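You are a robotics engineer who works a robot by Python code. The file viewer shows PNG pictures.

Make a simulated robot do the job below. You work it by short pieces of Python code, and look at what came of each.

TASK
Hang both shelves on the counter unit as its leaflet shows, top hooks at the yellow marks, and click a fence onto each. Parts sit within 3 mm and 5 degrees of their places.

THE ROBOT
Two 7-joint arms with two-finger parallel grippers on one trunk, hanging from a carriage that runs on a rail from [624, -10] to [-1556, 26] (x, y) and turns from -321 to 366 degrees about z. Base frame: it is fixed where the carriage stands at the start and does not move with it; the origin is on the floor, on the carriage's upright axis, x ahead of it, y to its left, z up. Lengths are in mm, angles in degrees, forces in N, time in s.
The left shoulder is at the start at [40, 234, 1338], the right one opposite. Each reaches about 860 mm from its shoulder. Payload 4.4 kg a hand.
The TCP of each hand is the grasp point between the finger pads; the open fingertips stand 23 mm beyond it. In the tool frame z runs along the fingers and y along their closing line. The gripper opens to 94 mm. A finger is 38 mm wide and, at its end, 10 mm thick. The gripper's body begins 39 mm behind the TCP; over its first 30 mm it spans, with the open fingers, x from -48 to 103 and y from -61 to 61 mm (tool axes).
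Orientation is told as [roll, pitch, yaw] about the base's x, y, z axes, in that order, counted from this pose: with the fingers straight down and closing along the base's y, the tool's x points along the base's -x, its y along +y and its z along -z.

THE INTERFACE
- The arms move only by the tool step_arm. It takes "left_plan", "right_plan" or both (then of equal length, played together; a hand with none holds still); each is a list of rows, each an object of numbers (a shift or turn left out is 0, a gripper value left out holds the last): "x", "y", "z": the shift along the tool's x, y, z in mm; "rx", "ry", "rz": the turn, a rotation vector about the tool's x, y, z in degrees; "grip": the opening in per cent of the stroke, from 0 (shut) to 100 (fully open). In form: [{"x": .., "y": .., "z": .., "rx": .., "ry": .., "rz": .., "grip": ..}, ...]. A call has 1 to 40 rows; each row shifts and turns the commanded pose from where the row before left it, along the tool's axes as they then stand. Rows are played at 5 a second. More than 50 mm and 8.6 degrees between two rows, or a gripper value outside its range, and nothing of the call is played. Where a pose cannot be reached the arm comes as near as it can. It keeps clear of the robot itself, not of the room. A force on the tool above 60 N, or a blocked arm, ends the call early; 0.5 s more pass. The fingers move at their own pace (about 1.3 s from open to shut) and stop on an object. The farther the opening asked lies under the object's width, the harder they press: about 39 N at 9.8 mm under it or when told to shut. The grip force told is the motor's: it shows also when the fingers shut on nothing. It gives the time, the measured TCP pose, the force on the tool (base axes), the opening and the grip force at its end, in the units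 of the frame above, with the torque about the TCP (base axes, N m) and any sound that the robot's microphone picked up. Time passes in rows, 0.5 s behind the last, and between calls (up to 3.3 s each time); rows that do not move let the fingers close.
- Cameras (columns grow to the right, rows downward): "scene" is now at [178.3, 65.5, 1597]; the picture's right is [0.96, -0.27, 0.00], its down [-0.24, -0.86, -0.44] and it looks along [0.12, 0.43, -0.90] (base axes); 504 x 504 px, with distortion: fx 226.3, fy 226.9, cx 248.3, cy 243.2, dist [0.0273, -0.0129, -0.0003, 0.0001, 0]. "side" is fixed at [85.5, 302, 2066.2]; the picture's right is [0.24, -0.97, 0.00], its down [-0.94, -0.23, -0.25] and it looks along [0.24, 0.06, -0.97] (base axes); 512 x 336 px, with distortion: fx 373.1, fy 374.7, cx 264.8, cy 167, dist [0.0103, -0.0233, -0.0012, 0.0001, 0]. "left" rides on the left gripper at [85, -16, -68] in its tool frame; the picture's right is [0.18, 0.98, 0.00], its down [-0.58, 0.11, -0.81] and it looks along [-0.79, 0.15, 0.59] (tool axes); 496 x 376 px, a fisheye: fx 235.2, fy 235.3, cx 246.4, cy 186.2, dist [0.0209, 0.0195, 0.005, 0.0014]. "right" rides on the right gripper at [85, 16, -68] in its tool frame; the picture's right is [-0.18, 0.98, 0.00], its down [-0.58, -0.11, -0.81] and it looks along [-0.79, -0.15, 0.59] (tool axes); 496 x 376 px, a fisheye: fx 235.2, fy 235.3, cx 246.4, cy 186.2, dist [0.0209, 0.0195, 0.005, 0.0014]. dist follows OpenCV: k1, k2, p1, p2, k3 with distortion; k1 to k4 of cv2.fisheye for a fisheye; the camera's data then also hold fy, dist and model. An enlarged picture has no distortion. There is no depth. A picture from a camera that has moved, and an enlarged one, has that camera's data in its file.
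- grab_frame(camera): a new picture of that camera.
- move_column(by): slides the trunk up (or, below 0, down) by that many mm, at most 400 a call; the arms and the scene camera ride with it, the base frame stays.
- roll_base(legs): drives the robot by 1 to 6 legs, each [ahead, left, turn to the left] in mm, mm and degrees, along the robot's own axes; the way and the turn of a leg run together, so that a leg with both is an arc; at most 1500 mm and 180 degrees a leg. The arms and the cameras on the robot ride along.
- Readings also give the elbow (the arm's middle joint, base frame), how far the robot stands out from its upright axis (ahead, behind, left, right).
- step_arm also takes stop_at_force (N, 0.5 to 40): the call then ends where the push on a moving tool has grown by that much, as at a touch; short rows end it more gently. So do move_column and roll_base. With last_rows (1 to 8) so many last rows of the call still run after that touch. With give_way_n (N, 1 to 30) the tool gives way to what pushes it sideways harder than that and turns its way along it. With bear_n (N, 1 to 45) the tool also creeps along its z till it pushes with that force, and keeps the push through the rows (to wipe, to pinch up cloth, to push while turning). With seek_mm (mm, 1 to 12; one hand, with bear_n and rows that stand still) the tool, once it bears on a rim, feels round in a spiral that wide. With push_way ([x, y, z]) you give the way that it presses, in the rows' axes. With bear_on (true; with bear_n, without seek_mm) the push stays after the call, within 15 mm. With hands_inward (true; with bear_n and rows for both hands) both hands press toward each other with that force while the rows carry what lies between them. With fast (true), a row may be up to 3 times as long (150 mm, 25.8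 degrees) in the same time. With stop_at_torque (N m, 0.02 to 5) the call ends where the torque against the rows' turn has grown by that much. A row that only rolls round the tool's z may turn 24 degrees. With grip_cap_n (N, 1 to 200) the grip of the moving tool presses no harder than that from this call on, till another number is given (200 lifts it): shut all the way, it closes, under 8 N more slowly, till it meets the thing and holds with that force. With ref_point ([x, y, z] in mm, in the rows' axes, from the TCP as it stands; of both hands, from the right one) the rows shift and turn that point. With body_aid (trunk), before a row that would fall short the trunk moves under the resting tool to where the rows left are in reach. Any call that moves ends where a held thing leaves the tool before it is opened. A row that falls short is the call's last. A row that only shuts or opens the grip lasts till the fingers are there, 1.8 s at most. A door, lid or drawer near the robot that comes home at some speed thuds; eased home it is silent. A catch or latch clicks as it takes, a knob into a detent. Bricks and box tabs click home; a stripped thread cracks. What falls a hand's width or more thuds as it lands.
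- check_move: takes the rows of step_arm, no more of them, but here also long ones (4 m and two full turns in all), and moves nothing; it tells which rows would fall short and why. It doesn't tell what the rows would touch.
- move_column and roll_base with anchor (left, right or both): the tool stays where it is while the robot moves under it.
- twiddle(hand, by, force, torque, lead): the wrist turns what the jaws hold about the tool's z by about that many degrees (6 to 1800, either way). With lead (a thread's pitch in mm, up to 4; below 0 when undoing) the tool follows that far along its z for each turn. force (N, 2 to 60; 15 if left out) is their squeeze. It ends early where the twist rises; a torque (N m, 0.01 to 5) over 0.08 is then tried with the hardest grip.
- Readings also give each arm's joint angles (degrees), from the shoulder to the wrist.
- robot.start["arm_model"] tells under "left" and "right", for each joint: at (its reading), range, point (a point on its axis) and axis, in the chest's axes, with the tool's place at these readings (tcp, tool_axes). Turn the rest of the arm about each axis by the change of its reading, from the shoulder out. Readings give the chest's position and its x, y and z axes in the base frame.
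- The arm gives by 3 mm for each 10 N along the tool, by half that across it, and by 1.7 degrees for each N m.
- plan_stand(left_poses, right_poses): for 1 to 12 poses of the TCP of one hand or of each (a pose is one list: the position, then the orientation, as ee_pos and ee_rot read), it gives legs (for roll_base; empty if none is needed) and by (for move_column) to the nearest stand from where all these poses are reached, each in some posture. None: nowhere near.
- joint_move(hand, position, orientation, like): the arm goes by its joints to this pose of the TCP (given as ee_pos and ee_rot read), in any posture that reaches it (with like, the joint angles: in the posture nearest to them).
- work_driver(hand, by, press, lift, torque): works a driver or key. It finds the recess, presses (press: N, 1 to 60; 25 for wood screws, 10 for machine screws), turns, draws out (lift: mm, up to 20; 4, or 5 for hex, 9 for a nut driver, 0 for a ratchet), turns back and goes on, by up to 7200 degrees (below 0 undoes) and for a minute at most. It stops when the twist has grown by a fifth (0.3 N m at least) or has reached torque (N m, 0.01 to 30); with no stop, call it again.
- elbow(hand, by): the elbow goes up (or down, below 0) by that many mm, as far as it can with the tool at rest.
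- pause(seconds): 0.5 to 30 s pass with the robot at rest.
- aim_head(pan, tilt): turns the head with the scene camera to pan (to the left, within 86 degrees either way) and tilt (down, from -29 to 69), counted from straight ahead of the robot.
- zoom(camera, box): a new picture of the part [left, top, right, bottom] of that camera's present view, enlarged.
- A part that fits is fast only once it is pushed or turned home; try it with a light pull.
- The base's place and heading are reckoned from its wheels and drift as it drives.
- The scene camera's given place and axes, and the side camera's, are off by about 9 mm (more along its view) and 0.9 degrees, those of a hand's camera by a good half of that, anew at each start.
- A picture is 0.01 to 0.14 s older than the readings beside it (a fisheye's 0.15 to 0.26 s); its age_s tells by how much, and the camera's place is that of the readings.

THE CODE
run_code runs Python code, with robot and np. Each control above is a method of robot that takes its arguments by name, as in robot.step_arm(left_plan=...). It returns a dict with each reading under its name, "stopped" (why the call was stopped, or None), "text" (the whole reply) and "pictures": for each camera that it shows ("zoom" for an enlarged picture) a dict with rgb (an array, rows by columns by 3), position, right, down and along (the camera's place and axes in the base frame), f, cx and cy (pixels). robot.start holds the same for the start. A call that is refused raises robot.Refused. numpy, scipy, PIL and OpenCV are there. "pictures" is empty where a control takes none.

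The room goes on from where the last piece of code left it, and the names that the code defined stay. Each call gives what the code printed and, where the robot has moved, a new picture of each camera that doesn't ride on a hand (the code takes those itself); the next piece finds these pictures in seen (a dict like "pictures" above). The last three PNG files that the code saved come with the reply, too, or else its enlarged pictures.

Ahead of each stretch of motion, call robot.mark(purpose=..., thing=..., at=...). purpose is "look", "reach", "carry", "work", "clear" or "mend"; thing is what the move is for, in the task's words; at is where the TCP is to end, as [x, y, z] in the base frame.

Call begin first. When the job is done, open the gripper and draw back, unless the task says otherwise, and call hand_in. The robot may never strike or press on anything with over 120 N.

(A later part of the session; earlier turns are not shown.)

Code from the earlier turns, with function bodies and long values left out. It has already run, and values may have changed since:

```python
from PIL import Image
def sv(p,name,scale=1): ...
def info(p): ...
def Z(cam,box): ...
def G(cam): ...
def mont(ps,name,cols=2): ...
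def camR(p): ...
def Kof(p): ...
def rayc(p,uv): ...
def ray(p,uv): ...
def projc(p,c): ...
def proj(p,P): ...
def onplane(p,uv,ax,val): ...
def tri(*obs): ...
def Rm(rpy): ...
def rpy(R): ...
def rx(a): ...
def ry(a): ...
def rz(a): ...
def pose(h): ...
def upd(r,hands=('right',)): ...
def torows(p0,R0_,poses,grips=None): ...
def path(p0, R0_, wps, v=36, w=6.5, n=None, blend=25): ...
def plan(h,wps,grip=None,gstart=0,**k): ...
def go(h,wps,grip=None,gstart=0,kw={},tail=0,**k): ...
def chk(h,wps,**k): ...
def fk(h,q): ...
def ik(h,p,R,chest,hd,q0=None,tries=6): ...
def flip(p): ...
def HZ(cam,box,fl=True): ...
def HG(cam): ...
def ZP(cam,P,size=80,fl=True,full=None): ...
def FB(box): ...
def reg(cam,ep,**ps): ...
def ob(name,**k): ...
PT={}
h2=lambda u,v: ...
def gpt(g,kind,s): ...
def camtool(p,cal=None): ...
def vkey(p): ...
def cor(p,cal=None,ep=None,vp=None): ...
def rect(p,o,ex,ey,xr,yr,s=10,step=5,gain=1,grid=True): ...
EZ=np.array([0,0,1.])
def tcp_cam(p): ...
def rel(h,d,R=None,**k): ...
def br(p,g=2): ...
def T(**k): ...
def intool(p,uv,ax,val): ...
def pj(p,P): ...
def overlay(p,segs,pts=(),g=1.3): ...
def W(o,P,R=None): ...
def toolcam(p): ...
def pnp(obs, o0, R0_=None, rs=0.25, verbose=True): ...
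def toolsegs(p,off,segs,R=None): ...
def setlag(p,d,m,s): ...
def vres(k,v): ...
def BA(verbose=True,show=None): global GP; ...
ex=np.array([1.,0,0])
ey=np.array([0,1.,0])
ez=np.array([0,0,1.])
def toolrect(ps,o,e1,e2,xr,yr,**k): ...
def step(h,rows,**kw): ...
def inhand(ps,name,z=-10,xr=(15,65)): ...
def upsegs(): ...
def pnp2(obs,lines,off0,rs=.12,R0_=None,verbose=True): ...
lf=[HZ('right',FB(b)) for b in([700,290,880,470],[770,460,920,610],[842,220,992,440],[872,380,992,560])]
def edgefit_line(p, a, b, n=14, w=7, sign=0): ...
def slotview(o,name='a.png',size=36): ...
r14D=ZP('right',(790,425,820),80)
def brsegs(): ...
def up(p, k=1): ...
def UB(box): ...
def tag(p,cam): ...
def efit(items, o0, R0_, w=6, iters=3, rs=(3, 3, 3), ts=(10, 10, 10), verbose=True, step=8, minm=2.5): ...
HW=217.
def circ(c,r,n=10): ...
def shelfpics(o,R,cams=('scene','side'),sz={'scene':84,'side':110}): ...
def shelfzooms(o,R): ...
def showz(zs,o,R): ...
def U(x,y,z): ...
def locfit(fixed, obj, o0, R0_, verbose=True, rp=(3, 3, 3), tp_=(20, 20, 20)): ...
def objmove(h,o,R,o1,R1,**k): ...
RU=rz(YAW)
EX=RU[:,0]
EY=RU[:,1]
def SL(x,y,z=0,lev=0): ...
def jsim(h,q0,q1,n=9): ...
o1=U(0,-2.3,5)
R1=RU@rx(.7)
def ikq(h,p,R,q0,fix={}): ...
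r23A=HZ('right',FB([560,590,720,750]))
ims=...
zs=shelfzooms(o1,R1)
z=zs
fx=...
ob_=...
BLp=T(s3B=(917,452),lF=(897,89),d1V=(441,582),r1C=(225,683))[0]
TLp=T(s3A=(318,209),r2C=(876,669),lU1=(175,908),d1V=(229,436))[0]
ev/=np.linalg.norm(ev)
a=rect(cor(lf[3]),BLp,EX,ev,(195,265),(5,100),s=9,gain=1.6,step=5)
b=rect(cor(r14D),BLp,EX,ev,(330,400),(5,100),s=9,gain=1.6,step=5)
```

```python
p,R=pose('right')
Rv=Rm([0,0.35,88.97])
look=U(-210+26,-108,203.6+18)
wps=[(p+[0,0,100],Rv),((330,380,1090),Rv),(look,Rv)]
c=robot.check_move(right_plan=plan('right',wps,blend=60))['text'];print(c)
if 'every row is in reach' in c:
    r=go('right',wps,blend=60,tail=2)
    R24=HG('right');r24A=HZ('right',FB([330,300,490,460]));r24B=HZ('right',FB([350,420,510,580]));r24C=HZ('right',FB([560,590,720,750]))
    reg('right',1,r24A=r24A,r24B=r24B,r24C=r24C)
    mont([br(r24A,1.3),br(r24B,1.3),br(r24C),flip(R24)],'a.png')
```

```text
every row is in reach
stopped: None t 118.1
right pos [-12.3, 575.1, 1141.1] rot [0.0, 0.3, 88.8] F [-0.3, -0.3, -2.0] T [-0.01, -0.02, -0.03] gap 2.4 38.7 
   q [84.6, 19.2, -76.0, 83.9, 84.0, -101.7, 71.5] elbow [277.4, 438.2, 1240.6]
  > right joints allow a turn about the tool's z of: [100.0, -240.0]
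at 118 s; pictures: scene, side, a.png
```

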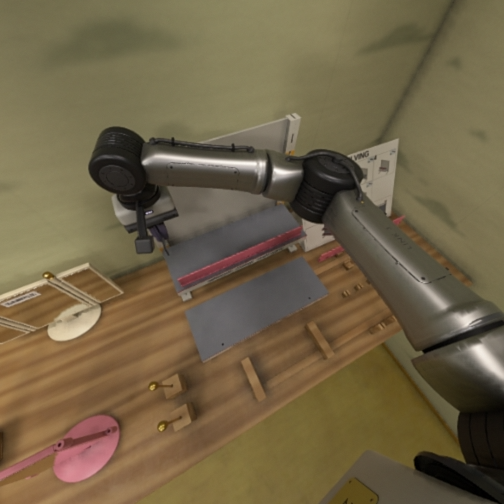

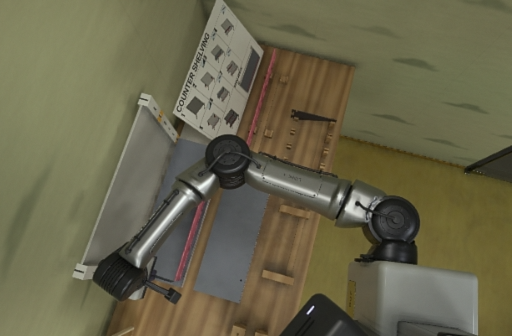

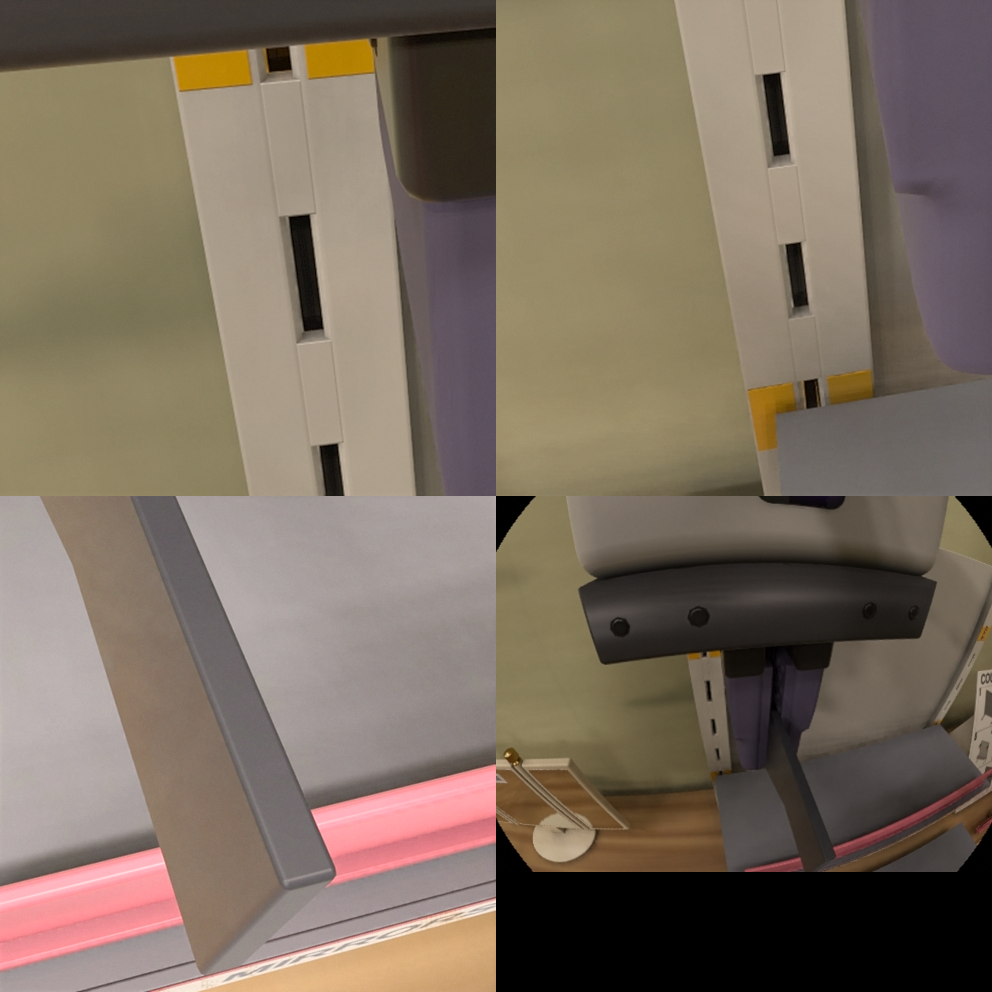

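```python
sw=2.75
o24=[(r24A,(179,91),(-14.5,0,-13)),(r24A,(252,84),(-4,0,-13)),(r24A,(309,79),(4,0,-13)),(r24A,(374,73),(13.7,0,-13))][:3]+[
(r24A,(279,217),(-sw,0,-37)),(r24A,(315,213),(sw,0,-37)),(r24A,(297,344),(-sw,0,-63)),(r24A,(330,340),(sw,0,-63)),(r24A,(311,446),(-sw,0,-87)),(r24A,(342,442),(sw,0,-87)),
(r24B,(755,75),(-sw,0,-87)),(r24B,(785,71),(sw,0,-87)),(r24B,(768,168),(-sw,0,-113)),(r24B,(796,164),(sw,0,-113)),(r24B,(779,245),(-sw,0,-137)),(r24B,(805,241),(sw,0,-137)),(r24B,(789,319),(-sw,0,-163)),(r24B,(815,315),(sw,0,-163)),
(r24B,(748,390),(-14.5,0,-187)),(r24B,(872,371),(14.5,0,-187))]
d24,R24u=pnp2(o24,[],U(-210,0,200)-pose('right')[0],R0_=RU)
print('tip',intool(r24C,(282,887),1,1.75),intool(r24C,(204,974),1,1.75))
tp,tR=pose('right');Rv=Rm([0,0.35,88.97])
hook_t=np.array([-93,.25,3.6])
tgt=tp+d24-EY*3-Rv@hook_t;print(tgt-tp)
r=go('right',[(tgt,Rv)],n=4,tail=2)
def slotview3(o,cams,name='a.png'):
    ims=[];ps=[]
    for c in cams:
        p=tag(ZP(c,o+[0,-4,-25],{'scene':40,'side':44,'left':56}[c]),c);ps.append(p);ims.append(rect(cor(p),o,EX,EZ,(-20,22),(-70,20),s=10,gain=1.5))
    mont(ims,name,3);return ps
_=slotview3(U(-210,0,200),('left','scene','side'))
r25A=HZ('right',FB([390,300,550,460]));r25B=HZ('right',FB([410,420,570,580]));reg('right',1,r25A=r25A,r25B=r25B)
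off=Rv@hook_t+EY*3-[0,0,200]
mont([overlay(toolcam(p),toolsegs(p,off,upsegs(),RU)) for p in (r25A,r25B)],'b.png')
```

```text
offset [-22.74 107.45 -22.27] in tool [-107.07   24.99   21.71] +- [0.07 0.49 0.31] rot [-0.02 -0.03 -0.02] abs [ -35.04  682.55 1118.83] 
 res [0, 0, 0, 0, -2, 0, 1, 0, 0, 0, 0, -1, 0, -1, 0, 0, 0, 0, 1, 1, 0, 1, 0, 0, 0, 1, 0, 0, 0, 0, 0, 0, -1, 0, 0, 0, -1, -2]
tip [66.78  1.75 -9.31] [66.95  1.75 11.11]
[-24.22  11.49 -18.1 ]
stopped: None t 119.4
right pos [-37.1, 585.5, 1122.1] rot [0.0, 0.5, 88.9] F [1.1, 1.4, -1.5] T [-0.03, -0.01, 0.0] gap 2.4 39.1 
   q [83.7, 15.1, -77.0, 78.3, 82.1, -99.9, 69.9] elbow [250.4, 444.8, 1234.1]
  > right joints allow a turn about the tool's z of: [100.0, -240.0]
at 119 s; pictures: scene, side, a.png, b.png
```

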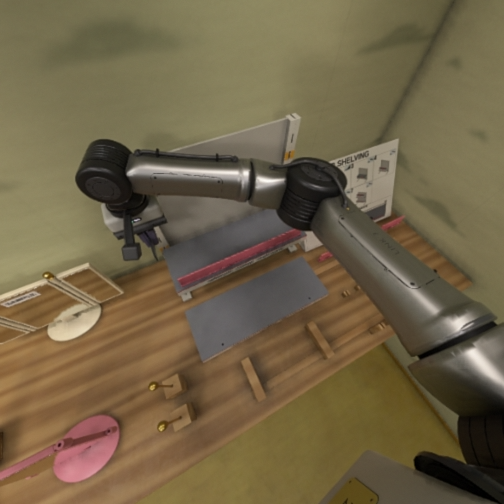

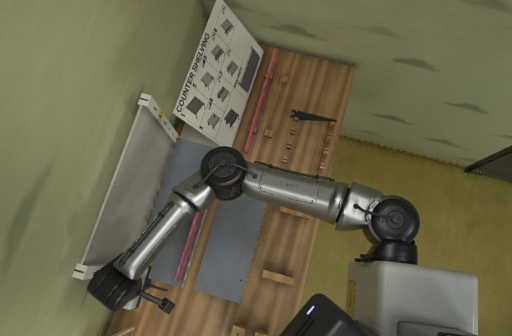

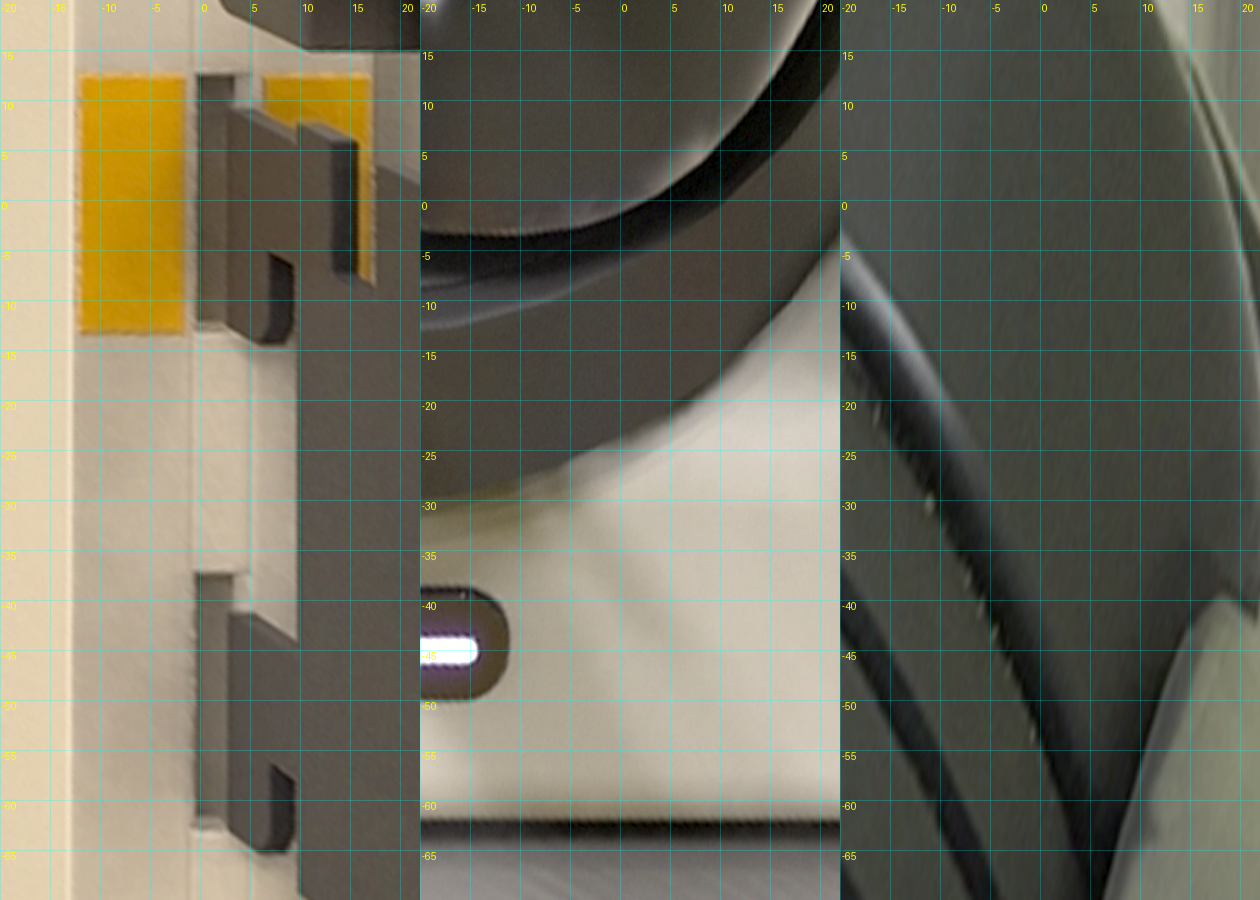

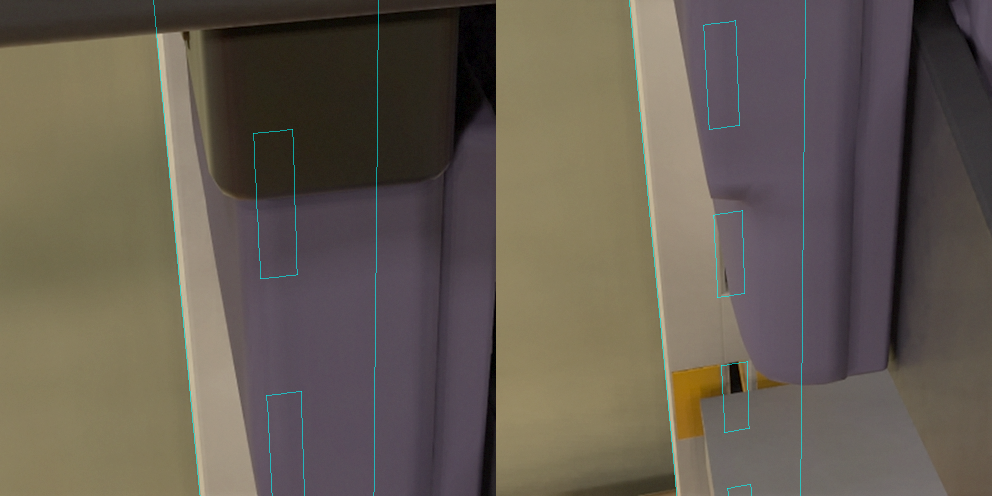

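```python
robot.mark(purpose='work',thing='third bracket: hooks into the left upright',at=U(-210,-83,191.6).tolist())
r=step('right',[{'x':-1.5,'z':-.4,'y':-.2}]+[{'x':-2.}]*6+[{'x':-1.5}]+[{'x':0.}]*2,stop_at_force=7)
_=slotview3(U(-210,0,200),('left',))
```

```text
stopped: None t 121.6
right pos [-36.4, 597.4, 1121.6] rot [0.1, 0.5, 88.9] F [-0.1, -5.7, -0.7] T [-0.09, 0.01, -0.08] gap 2.4 38.4 
   q [84.0, 14.1, -77.0, 74.5, 81.7, -99.7, 67.2] elbow [245.5, 440.4, 1235.0]
  > right joints allow a turn about the tool's z of: [110.0, -230.0]
at 122 s; pictures: scene, side, a.png
```

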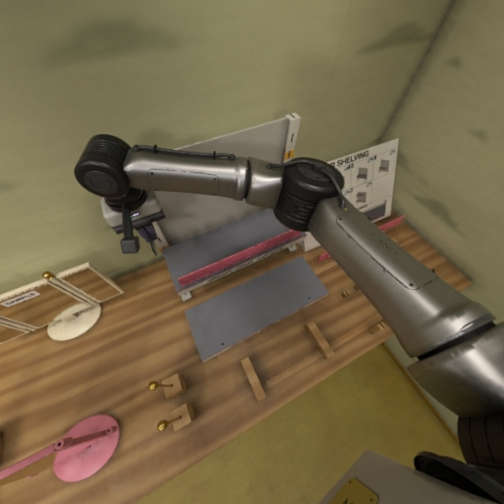

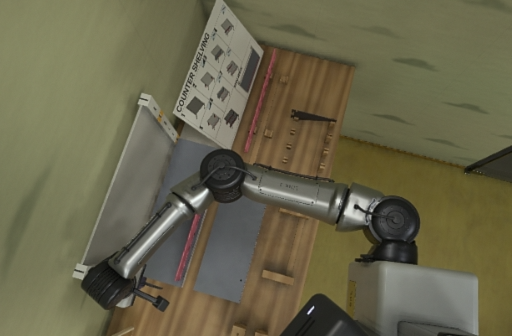

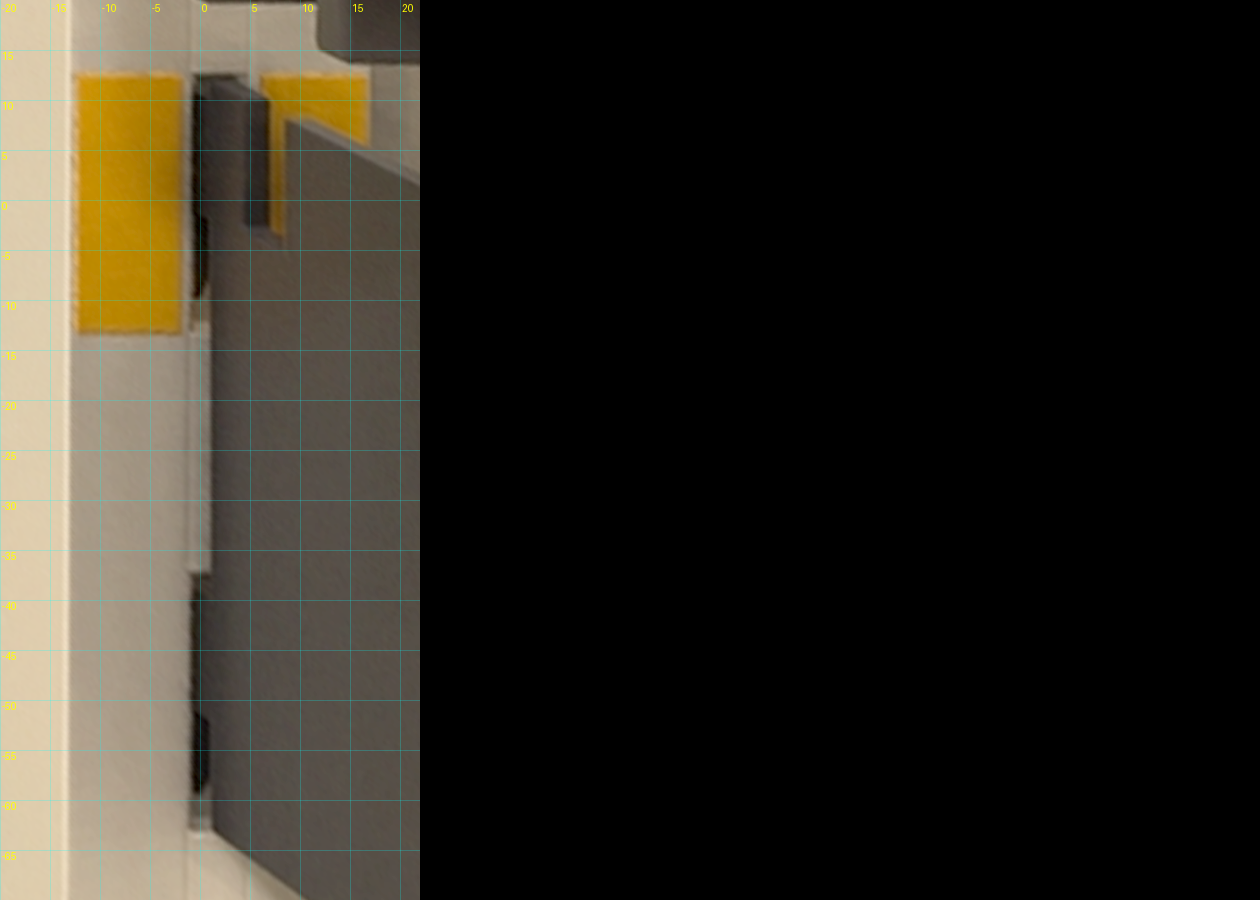

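```python
r=step('right',[{'x':.4,'z':2.}]+[{'z':2.}]*6+[{'z':1.}]+[{'x':0.}]*2,stop_at_force=13)
_=slotview3(U(-210,0,200),('left',))
```

```text
stopped: None t 123.8
right pos [-37.6, 598.3, 1109.8] rot [0.0, 0.1, 88.7] F [0.5, -5.5, 2.5] T [0.11, -0.03, -0.08] gap 2.4 39.4 
   q [82.9, 14.2, -77.4, 75.0, 80.6, -98.6, 67.5] elbow [246.3, 440.6, 1230.2]
  > right joints allow a turn about the tool's z of: [110.0, -240.0]
at 124 s; pictures: scene, side, a.png
```

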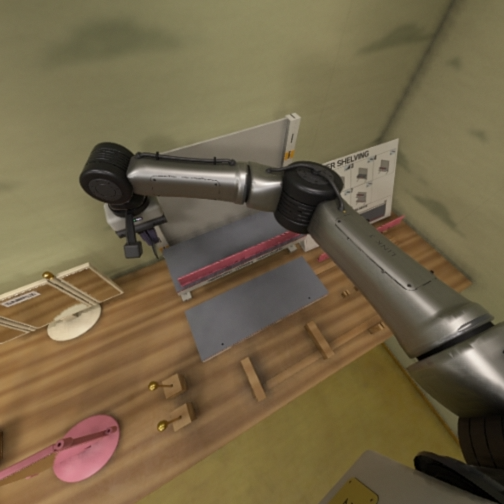

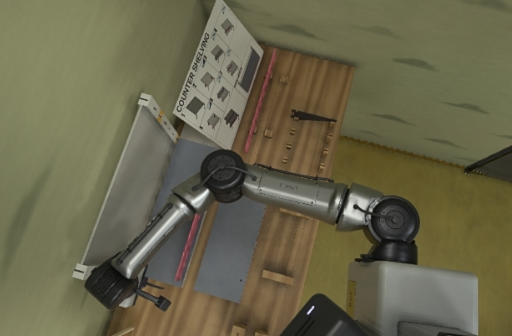

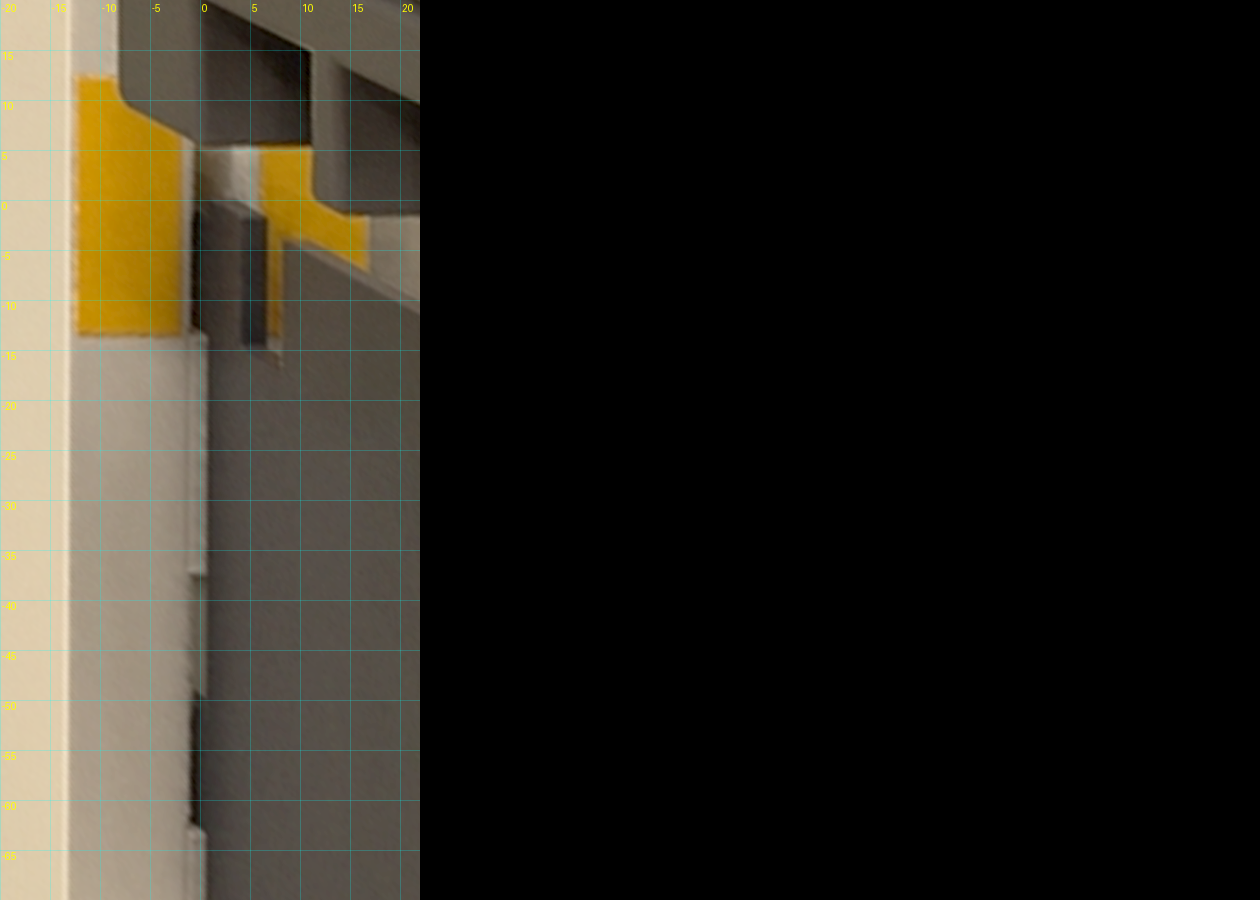

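```python
r=step('right',[{'z':1.2,'x':.4},{'z':1.2},{'x':0.},{'x':0.}])
y0=r['right_ee_pos'][1]
r=step('right',[{'z':-3.3,'x':1.5},{'x':1.5},{'x':1.0},{'x':0.},{'x':0.}])
if r['right_force'][1]>2 and abs(r['right_ee_pos'][1]-y0)<2.5:
    robot.mark(purpose='clear',thing='third bracket',at=U(-210,-110,250).tolist())
    r=step('right',[{'x':-1.2},{'grip':30}])
    ub=PT['b4n']-PT['b4t'];ub/=np.linalg.norm(ub);g4=PT['b4n']+ub*(11-90)+[0,0,-11];print(g4)
    robot.mark(purpose='reach',thing='fourth bracket',at=g4.tolist())
    p,R=pose('right');Rv=Rm([0,0,88.95])
    wps=[(p+[0,-25,58],Rv),((320,410,1110),Rv),(g4+[0,0,95],Rv),(g4,Rv)]
    c=robot.check_move(right_plan=plan('right',wps,blend=45))['text'];print(c)
    if 'every row is in reach' in c:
        r=go('right',wps,blend=45,tail=2)
        r26A=HZ('right',FB([550,560,710,720]));reg('right',1,r26A=r26A)
        sv(flip(HG('right')),'a.png',2)
        mont([rect(toolcam(r26A),(0,0,-11),ex,ey,(35,70),(-8,8),s=18,gain=2.5,step=2)],'b.png',1)
```

```text
stopped: None t 124.7
right pos [-37.5, 598.1, 1109.4] rot [0.0, -0.1, 88.8] F [0.4, -7.7, 7.5] T [0.19, -0.07, -0.07] gap 2.4 39.7 
   q [82.8, 14.3, -77.4, 75.3, 80.4, -98.5, 67.6] elbow [246.1, 443.1, 1229.8]
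  > right joints allow a turn about the tool's z of: [110.0, -240.0]
stopped: None t 125.8
right pos [-36.1, 598.8, 1110.3] rot [-0.1, -0.1, 88.9] F [-0.8, 3.3, 1.4] T [0.19, 0.02, 0.07] gap 2.4 38.9 
   q [82.7, 14.5, -77.4, 75.8, 80.4, -98.6, 67.7] elbow [248.7, 439.8, 1226.9]
  > right joints allow a turn about the tool's z of: [110.0, -240.0]
stopped: None t 126.7
right pos [-36.3, 598.5, 1109.6] rot [-0.1, 0.6, 88.8] F [0.0, 0.2, 0.4] T [0.02, 0.0, -0.01] gap 28.7 0.0 
   q [82.7, 14.3, -77.4, 75.1, 80.7, -99.0, 67.4] elbow [245.2, 441.3, 1227.7]
  > right joints allow a turn about the tool's z of: [110.0, -240.0]
[601.64 239.54 849.44]
every row is in reach
stopped: None t 132.8
right pos [603.9, 242.7, 846.7] rot [0.1, -0.1, 88.9] F [0.6, 0.9, 0.6] T [0.0, -0.01, -0.01] gap 28.7 0.1 
   q [55.6, 101.4, -113.6, 102.3, 82.5, -32.6, 11.4] elbow [604.1, 68.9, 1286.0]
  > right joints allow a turn about the tool's z of: [160.0, -180.0]
at 133 s; pictures: scene, side, a.png, b.png
```

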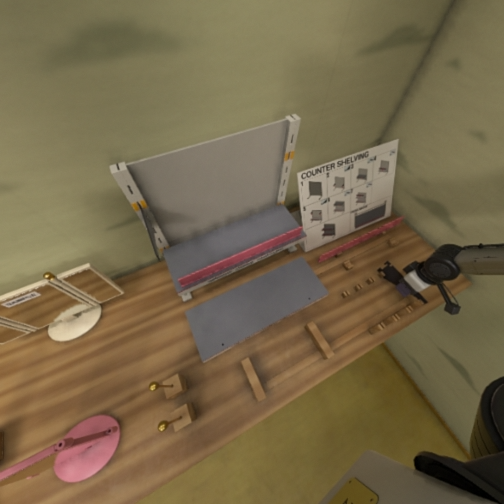

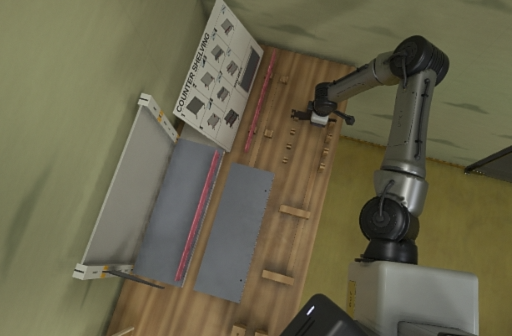

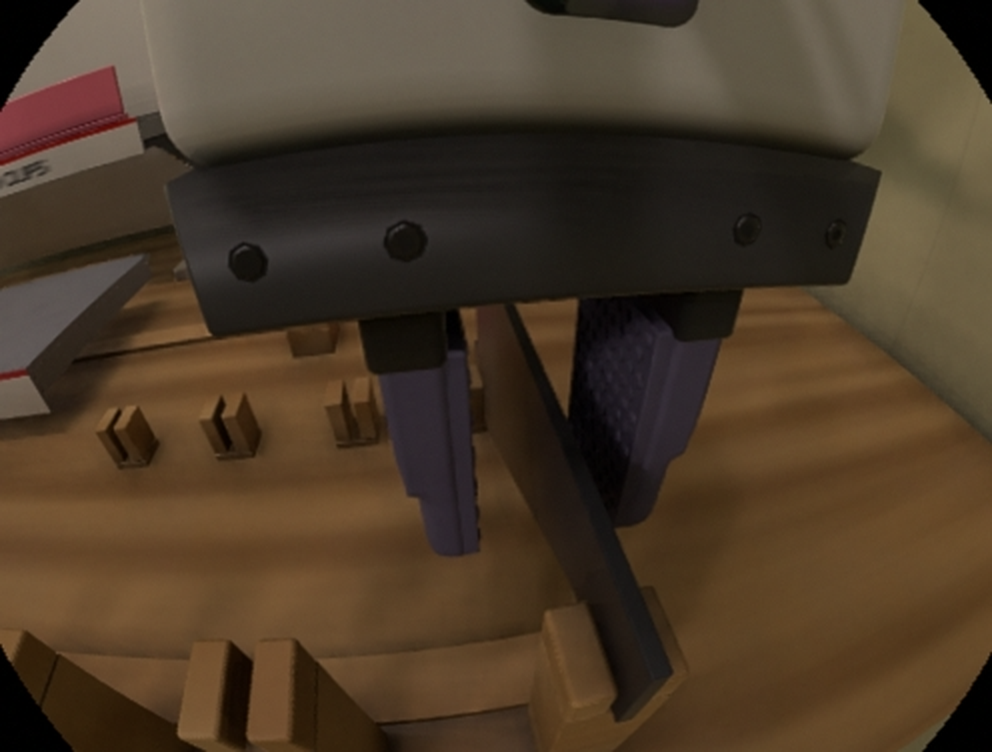

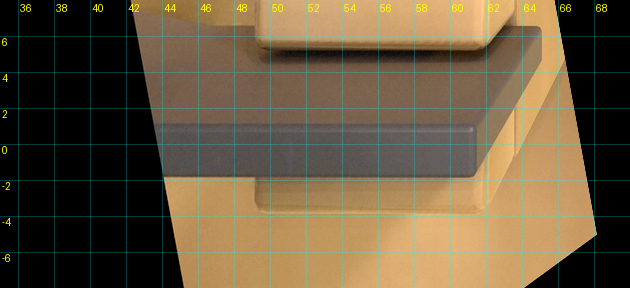

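```python
robot.mark(purpose='carry',thing='fourth bracket to the right upright, upper mark',at=U(210,-88,190).tolist())
r=step('right',[{'grip':0}])
p,R=pose('right');Rv=Rm([0,0.2,88.97])
look=U(210+26,-114,202+18)
wps=[(p+[0,0,100],Rv),((490,390,1090),Rv),(look,Rv)]
c=robot.check_move(right_plan=plan('right',wps,blend=60))['text'];print(c)
if 'every row is in reach' in c and 1.5<r['right_finger_gap']<4:
    r=go('right',wps,blend=60,tail=2)
    R27=HG('right');r27A=HZ('right',FB([330,300,490,460]));r27B=HZ('right',FB([350,420,510,580]));r27C=HZ('right',FB([550,560,710,720]))
    reg('right',1,r27A=r27A,r27B=r27B,r27C=r27C)
    mont([br(r27A,1.3),br(r27B,1.3),br(r27C),flip(R27)],'a.png')
    ims=[rect(toolcam(r27C),(0,0,-11),ex,ey,(40,70),(-6,8),s=18,gain=2.5,step=2),rect(toolcam(r27C),(0,1.75,0),ex,-ez,(40,70),(-14,22),s=18,gain=2.5,step=2)]
    Image.fromarray(np.concatenate(ims,0)).save('b.png')
```

```text
stopped: None t 133.8
right pos [604.0, 242.7, 846.8] rot [-0.1, -0.2, 89.3] F [0.5, -0.2, 0.7] T [0.07, 0.0, 0.0] gap 2.9 39.1 
   q [55.6, 101.4, -113.6, 102.3, 82.5, -32.5, 10.9] elbow [604.1, 68.9, 1286.0]
  > right joints allow a turn about the tool's z of: [160.0, -180.0]
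every row is in reach
stopped: None t 137.7
right pos [407.0, 558.3, 1139.6] rot [0.1, 0.2, 88.9] F [-0.6, -0.5, -1.3] T [-0.02, 0.02, 0.01] gap 2.8 38.8 
   q [76.8, 68.8, -67.5, 93.9, 86.1, -100.7, 31.9] elbow [544.5, 267.0, 1245.2]
  > right joints allow a turn about the tool's z of: [140.0, -200.0]
at 138 s; pictures: scene, side, a.png, b.png
```

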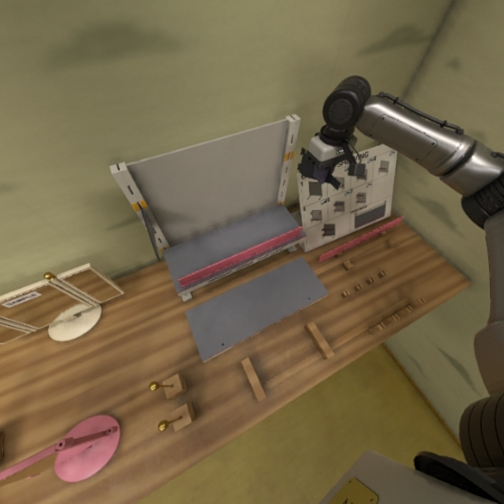

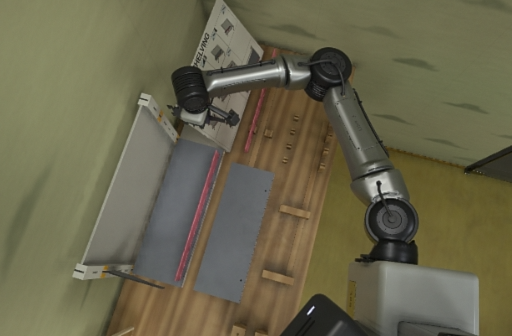

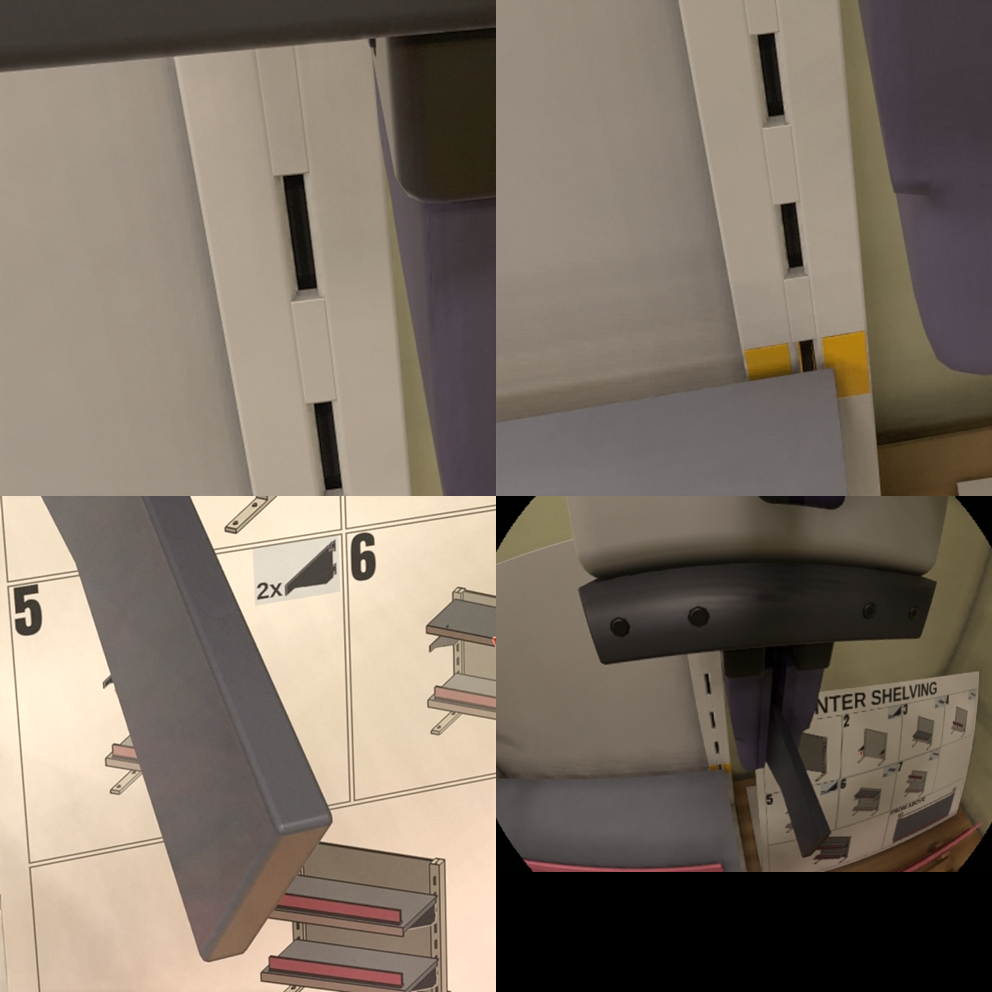

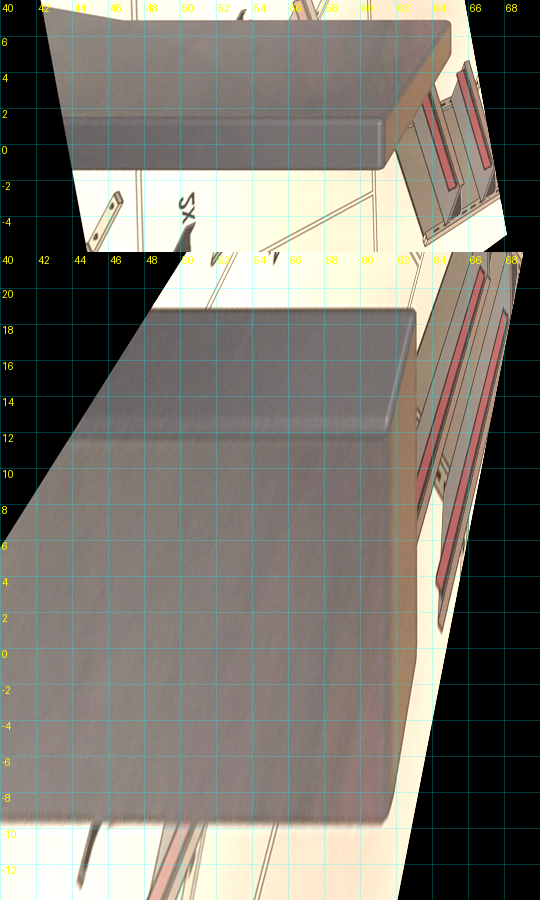

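```python
o27=[(r27A,(274,177),(-sw,0,-37)),(r27A,(309,173),(sw,0,-37)),(r27A,(291,302),(-sw,0,-63)),(r27A,(324,298),(sw,0,-63)),(r27A,(305,404),(-sw,0,-87)),(r27A,(336,400),(sw,0,-87)),
(r27B,(749,35),(-sw,0,-87)),(r27B,(779,31),(sw,0,-87)),(r27B,(762,128),(-sw,0,-113)),(r27B,(790,124),(sw,0,-113)),(r27B,(773,205),(-sw,0,-137)),(r27B,(800,201),(sw,0,-137)),(r27B,(783,279),(-sw,0,-163)),(r27B,(809,275),(sw,0,-163)),
(r27B,(745,350),(-14.5,0,-187)),(r27B,(864,331),(14.5,0,-187)),(r27B,(868,393),(14.5,0,-213))]
d27,R27u=pnp2(o27,[],U(210,0,200)-pose('right')[0],R0_=RU)
tp,tR=pose('right')
c27=toolcam(r27B);o_,d_=ray(c27,(833-496,367));o_=tR@o_-d27;d_=tR@d_
for zz in(4,5): print('lower shelf corner',RU.T@(o_+d_*((zz-200)-o_[2])/d_[2]))
Rv=Rm([0,0.25,88.97]);hook_t=np.array([-98.5,.25,1.2])
tgt=tp+d27-EY*3-Rv@hook_t;print(tgt-tp)
r=go('right',[(tgt,Rv)],n=4,tail=2)
_=slotview3(U(210,0,200),('scene','side','left'))
r28A=HZ('right',FB([390,300,550,460]));r28B=HZ('right',FB([410,420,570,580]));reg('right',1,r28A=r28A,r28B=r28B)
off=Rv@hook_t+EY*3-[0,0,200]
mont([overlay(toolcam(p),toolsegs(p,off,upsegs(),RU)) for p in (r28A,r28B)],'b.png')
```

```text
offset [-23.16 118.17 -21.35] in tool [-117.78   25.39   20.98] +- [0.11 0.65 0.44] rot [-0.03  0.07 -0.01] abs [ 383.84  676.47 1118.25] 
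 res [0, 0, -1, 0, 1, 0, -1, 0, 1, 0, 0, 0, 1, 0, -1, 1, 1, 0, 0, 0, 1, 0, -1, 0, 1, 0, -1, 1, -1, 0, 0, -1, 1, -1]
lower shelf corner [   5.89   -2.62 -196.  ]
lower shelf corner [   5.88   -3.29 -195.  ]
[-24.74  16.69 -19.72]
stopped: None t 139.0
right pos [386.3, 575.8, 1120.0] rot [0.1, 0.2, 88.9] F [0.0, 0.2, -1.9] T [-0.05, -0.01, 0.0] gap 2.8 39.4 
   q [75.5, 65.0, -68.2, 91.9, 84.3, -99.1, 33.3] elbow [530.4, 289.3, 1236.2]
  > right joints allow a turn about the tool's z of: [140.0, -200.0]
at 139 s; pictures: scene, side, a.png, b.png
```

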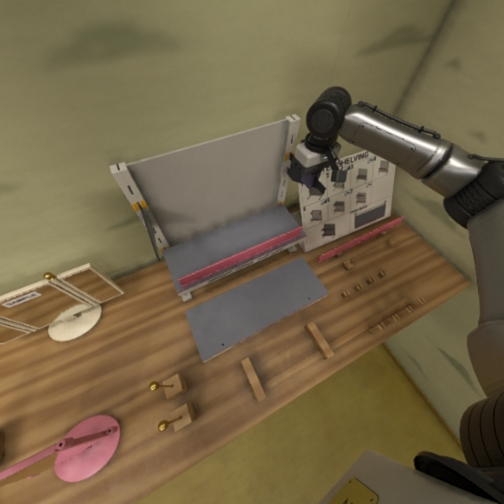

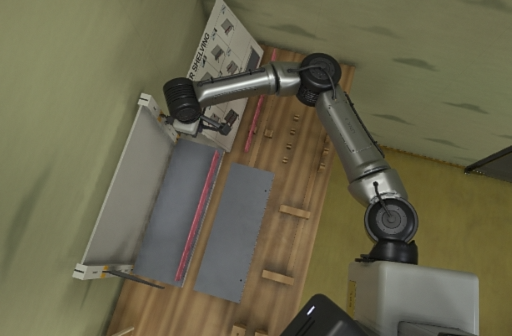

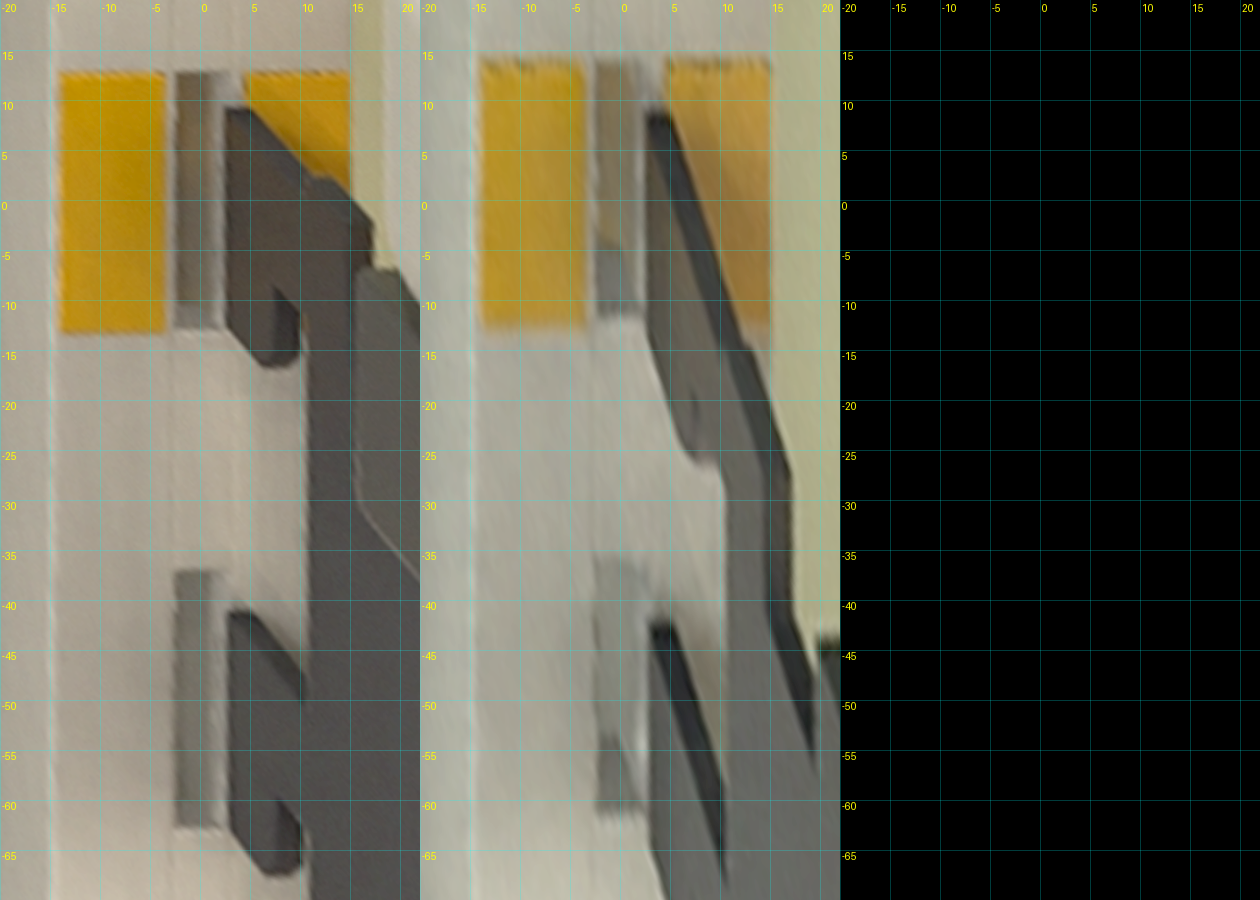

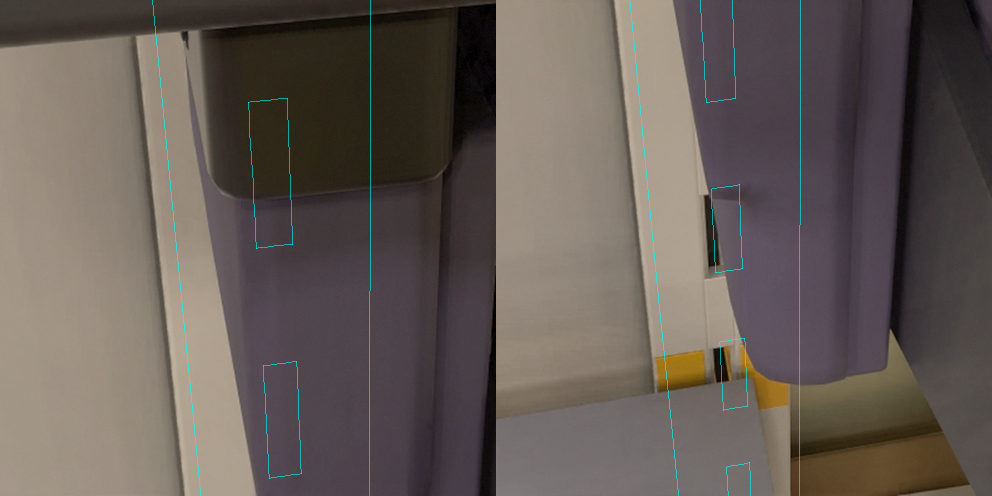

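```python
r=step('right',[{'x':.3,'y':1.3,'z':-.4},{'y':1.3,'z':-.4},{'x':0.},{'x':0.}])
_=slotview3(U(210,0,200),('scene','side'))
```

```text
stopped: None t 139.9
right pos [382.5, 575.2, 1121.2] rot [0.1, 0.2, 88.9] F [-0.1, -0.5, -1.6] T [-0.06, 0.0, -0.02] gap 2.8 38.9 
   q [75.6, 64.8, -68.1, 92.3, 84.4, -99.2, 33.9] elbow [528.7, 288.1, 1234.0]
  > right joints allow a turn about the tool's z of: [140.0, -200.0]
at 140 s; pictures: scene, side, a.png
```

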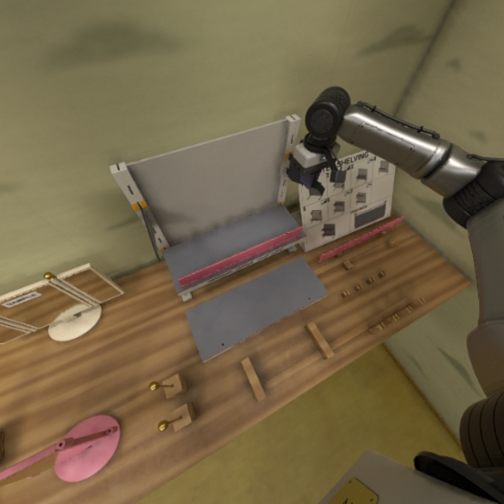

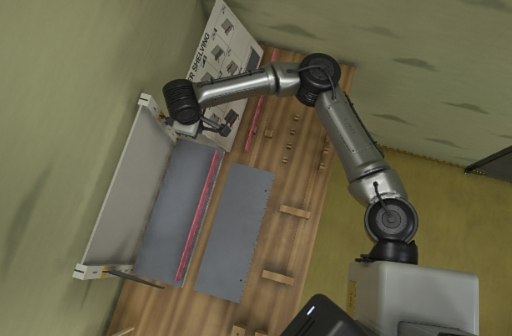

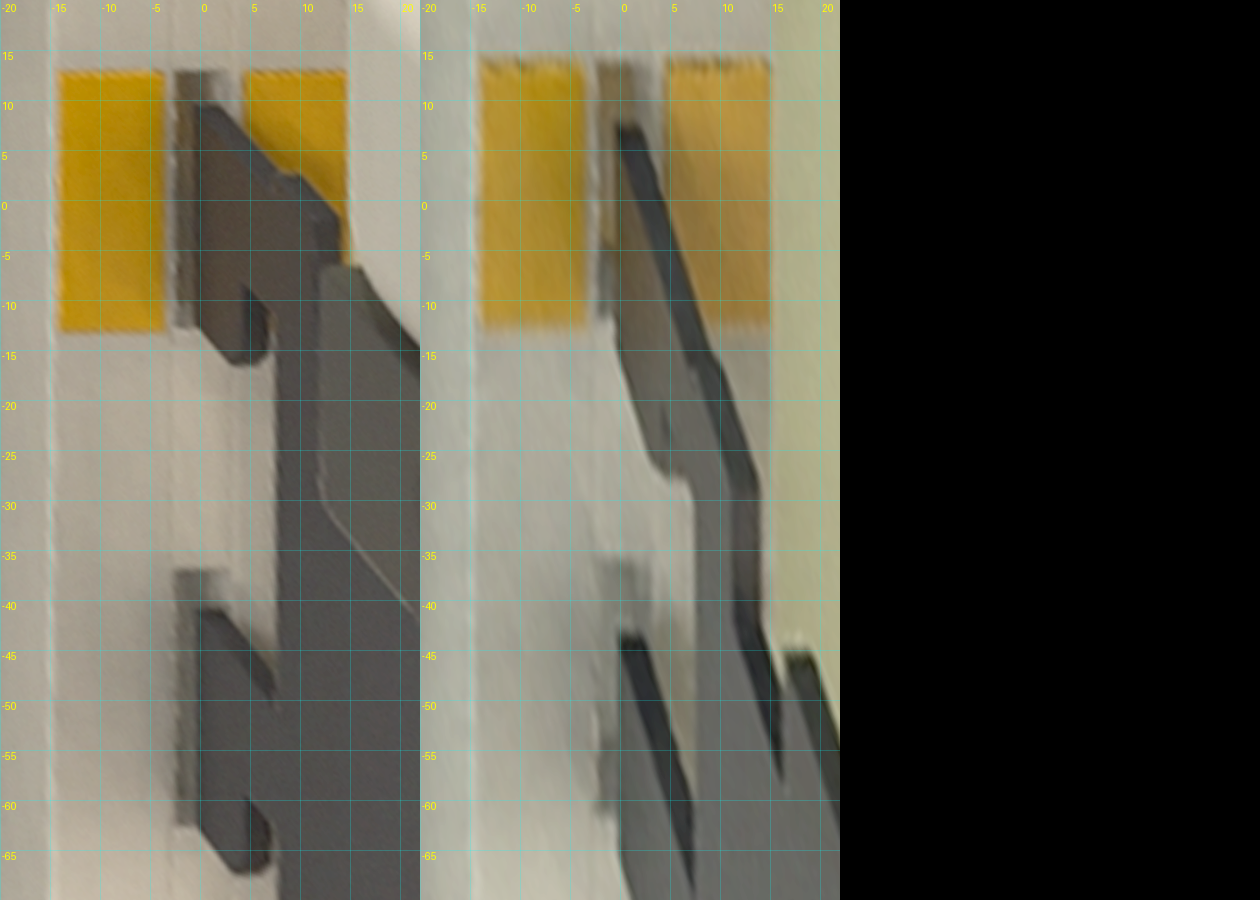

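```python
robot.mark(purpose='work',thing='fourth bracket: hooks into the right upright',at=U(210,-88.5,189.2).tolist())
y0=pose('right')[0][1]
r=step('right',[{'x':-1.5,'y':-.4}]+[{'x':-2.}]*5+[{'x':-1.5},{'x':-1.0}]+[{'x':0.}]*2,stop_at_force=7)
if r['right_ee_pos'][1]-y0>9.5 and r['right_force'][1]<-2.5:
    r=step('right',[{'x':.3,'z':2.}]+[{'z':2.}]*6+[{'z':1.}]+[{'x':0.}]*2,stop_at_force=13)
_=slotview3(U(210,0,200),('scene','side'))
```

```text
stopped: None t 142.1
right pos [382.2, 586.3, 1121.3] rot [-0.1, 0.3, 88.6] F [0.5, -5.1, -1.5] T [0.03, 0.0, -0.15] gap 2.8 39.1 
   q [75.9, 63.1, -68.1, 89.3, 83.7, -99.4, 32.8] elbow [523.0, 297.2, 1233.6]
  > right joints allow a turn about the tool's z of: [140.0, -200.0]
stopped: None t 144.3
right pos [381.9, 587.5, 1107.4] rot [0.0, 0.1, 88.7] F [0.5, -5.4, -0.5] T [0.15, -0.02, -0.18] gap 2.8 38.9 
   q [74.5, 63.3, -68.2, 89.6, 83.0, -97.8, 32.7] elbow [522.0, 293.7, 1230.1]
  > right joints allow a turn about the tool's z of: [140.0, -200.0]
at 144 s; pictures: scene, side, a.png
```

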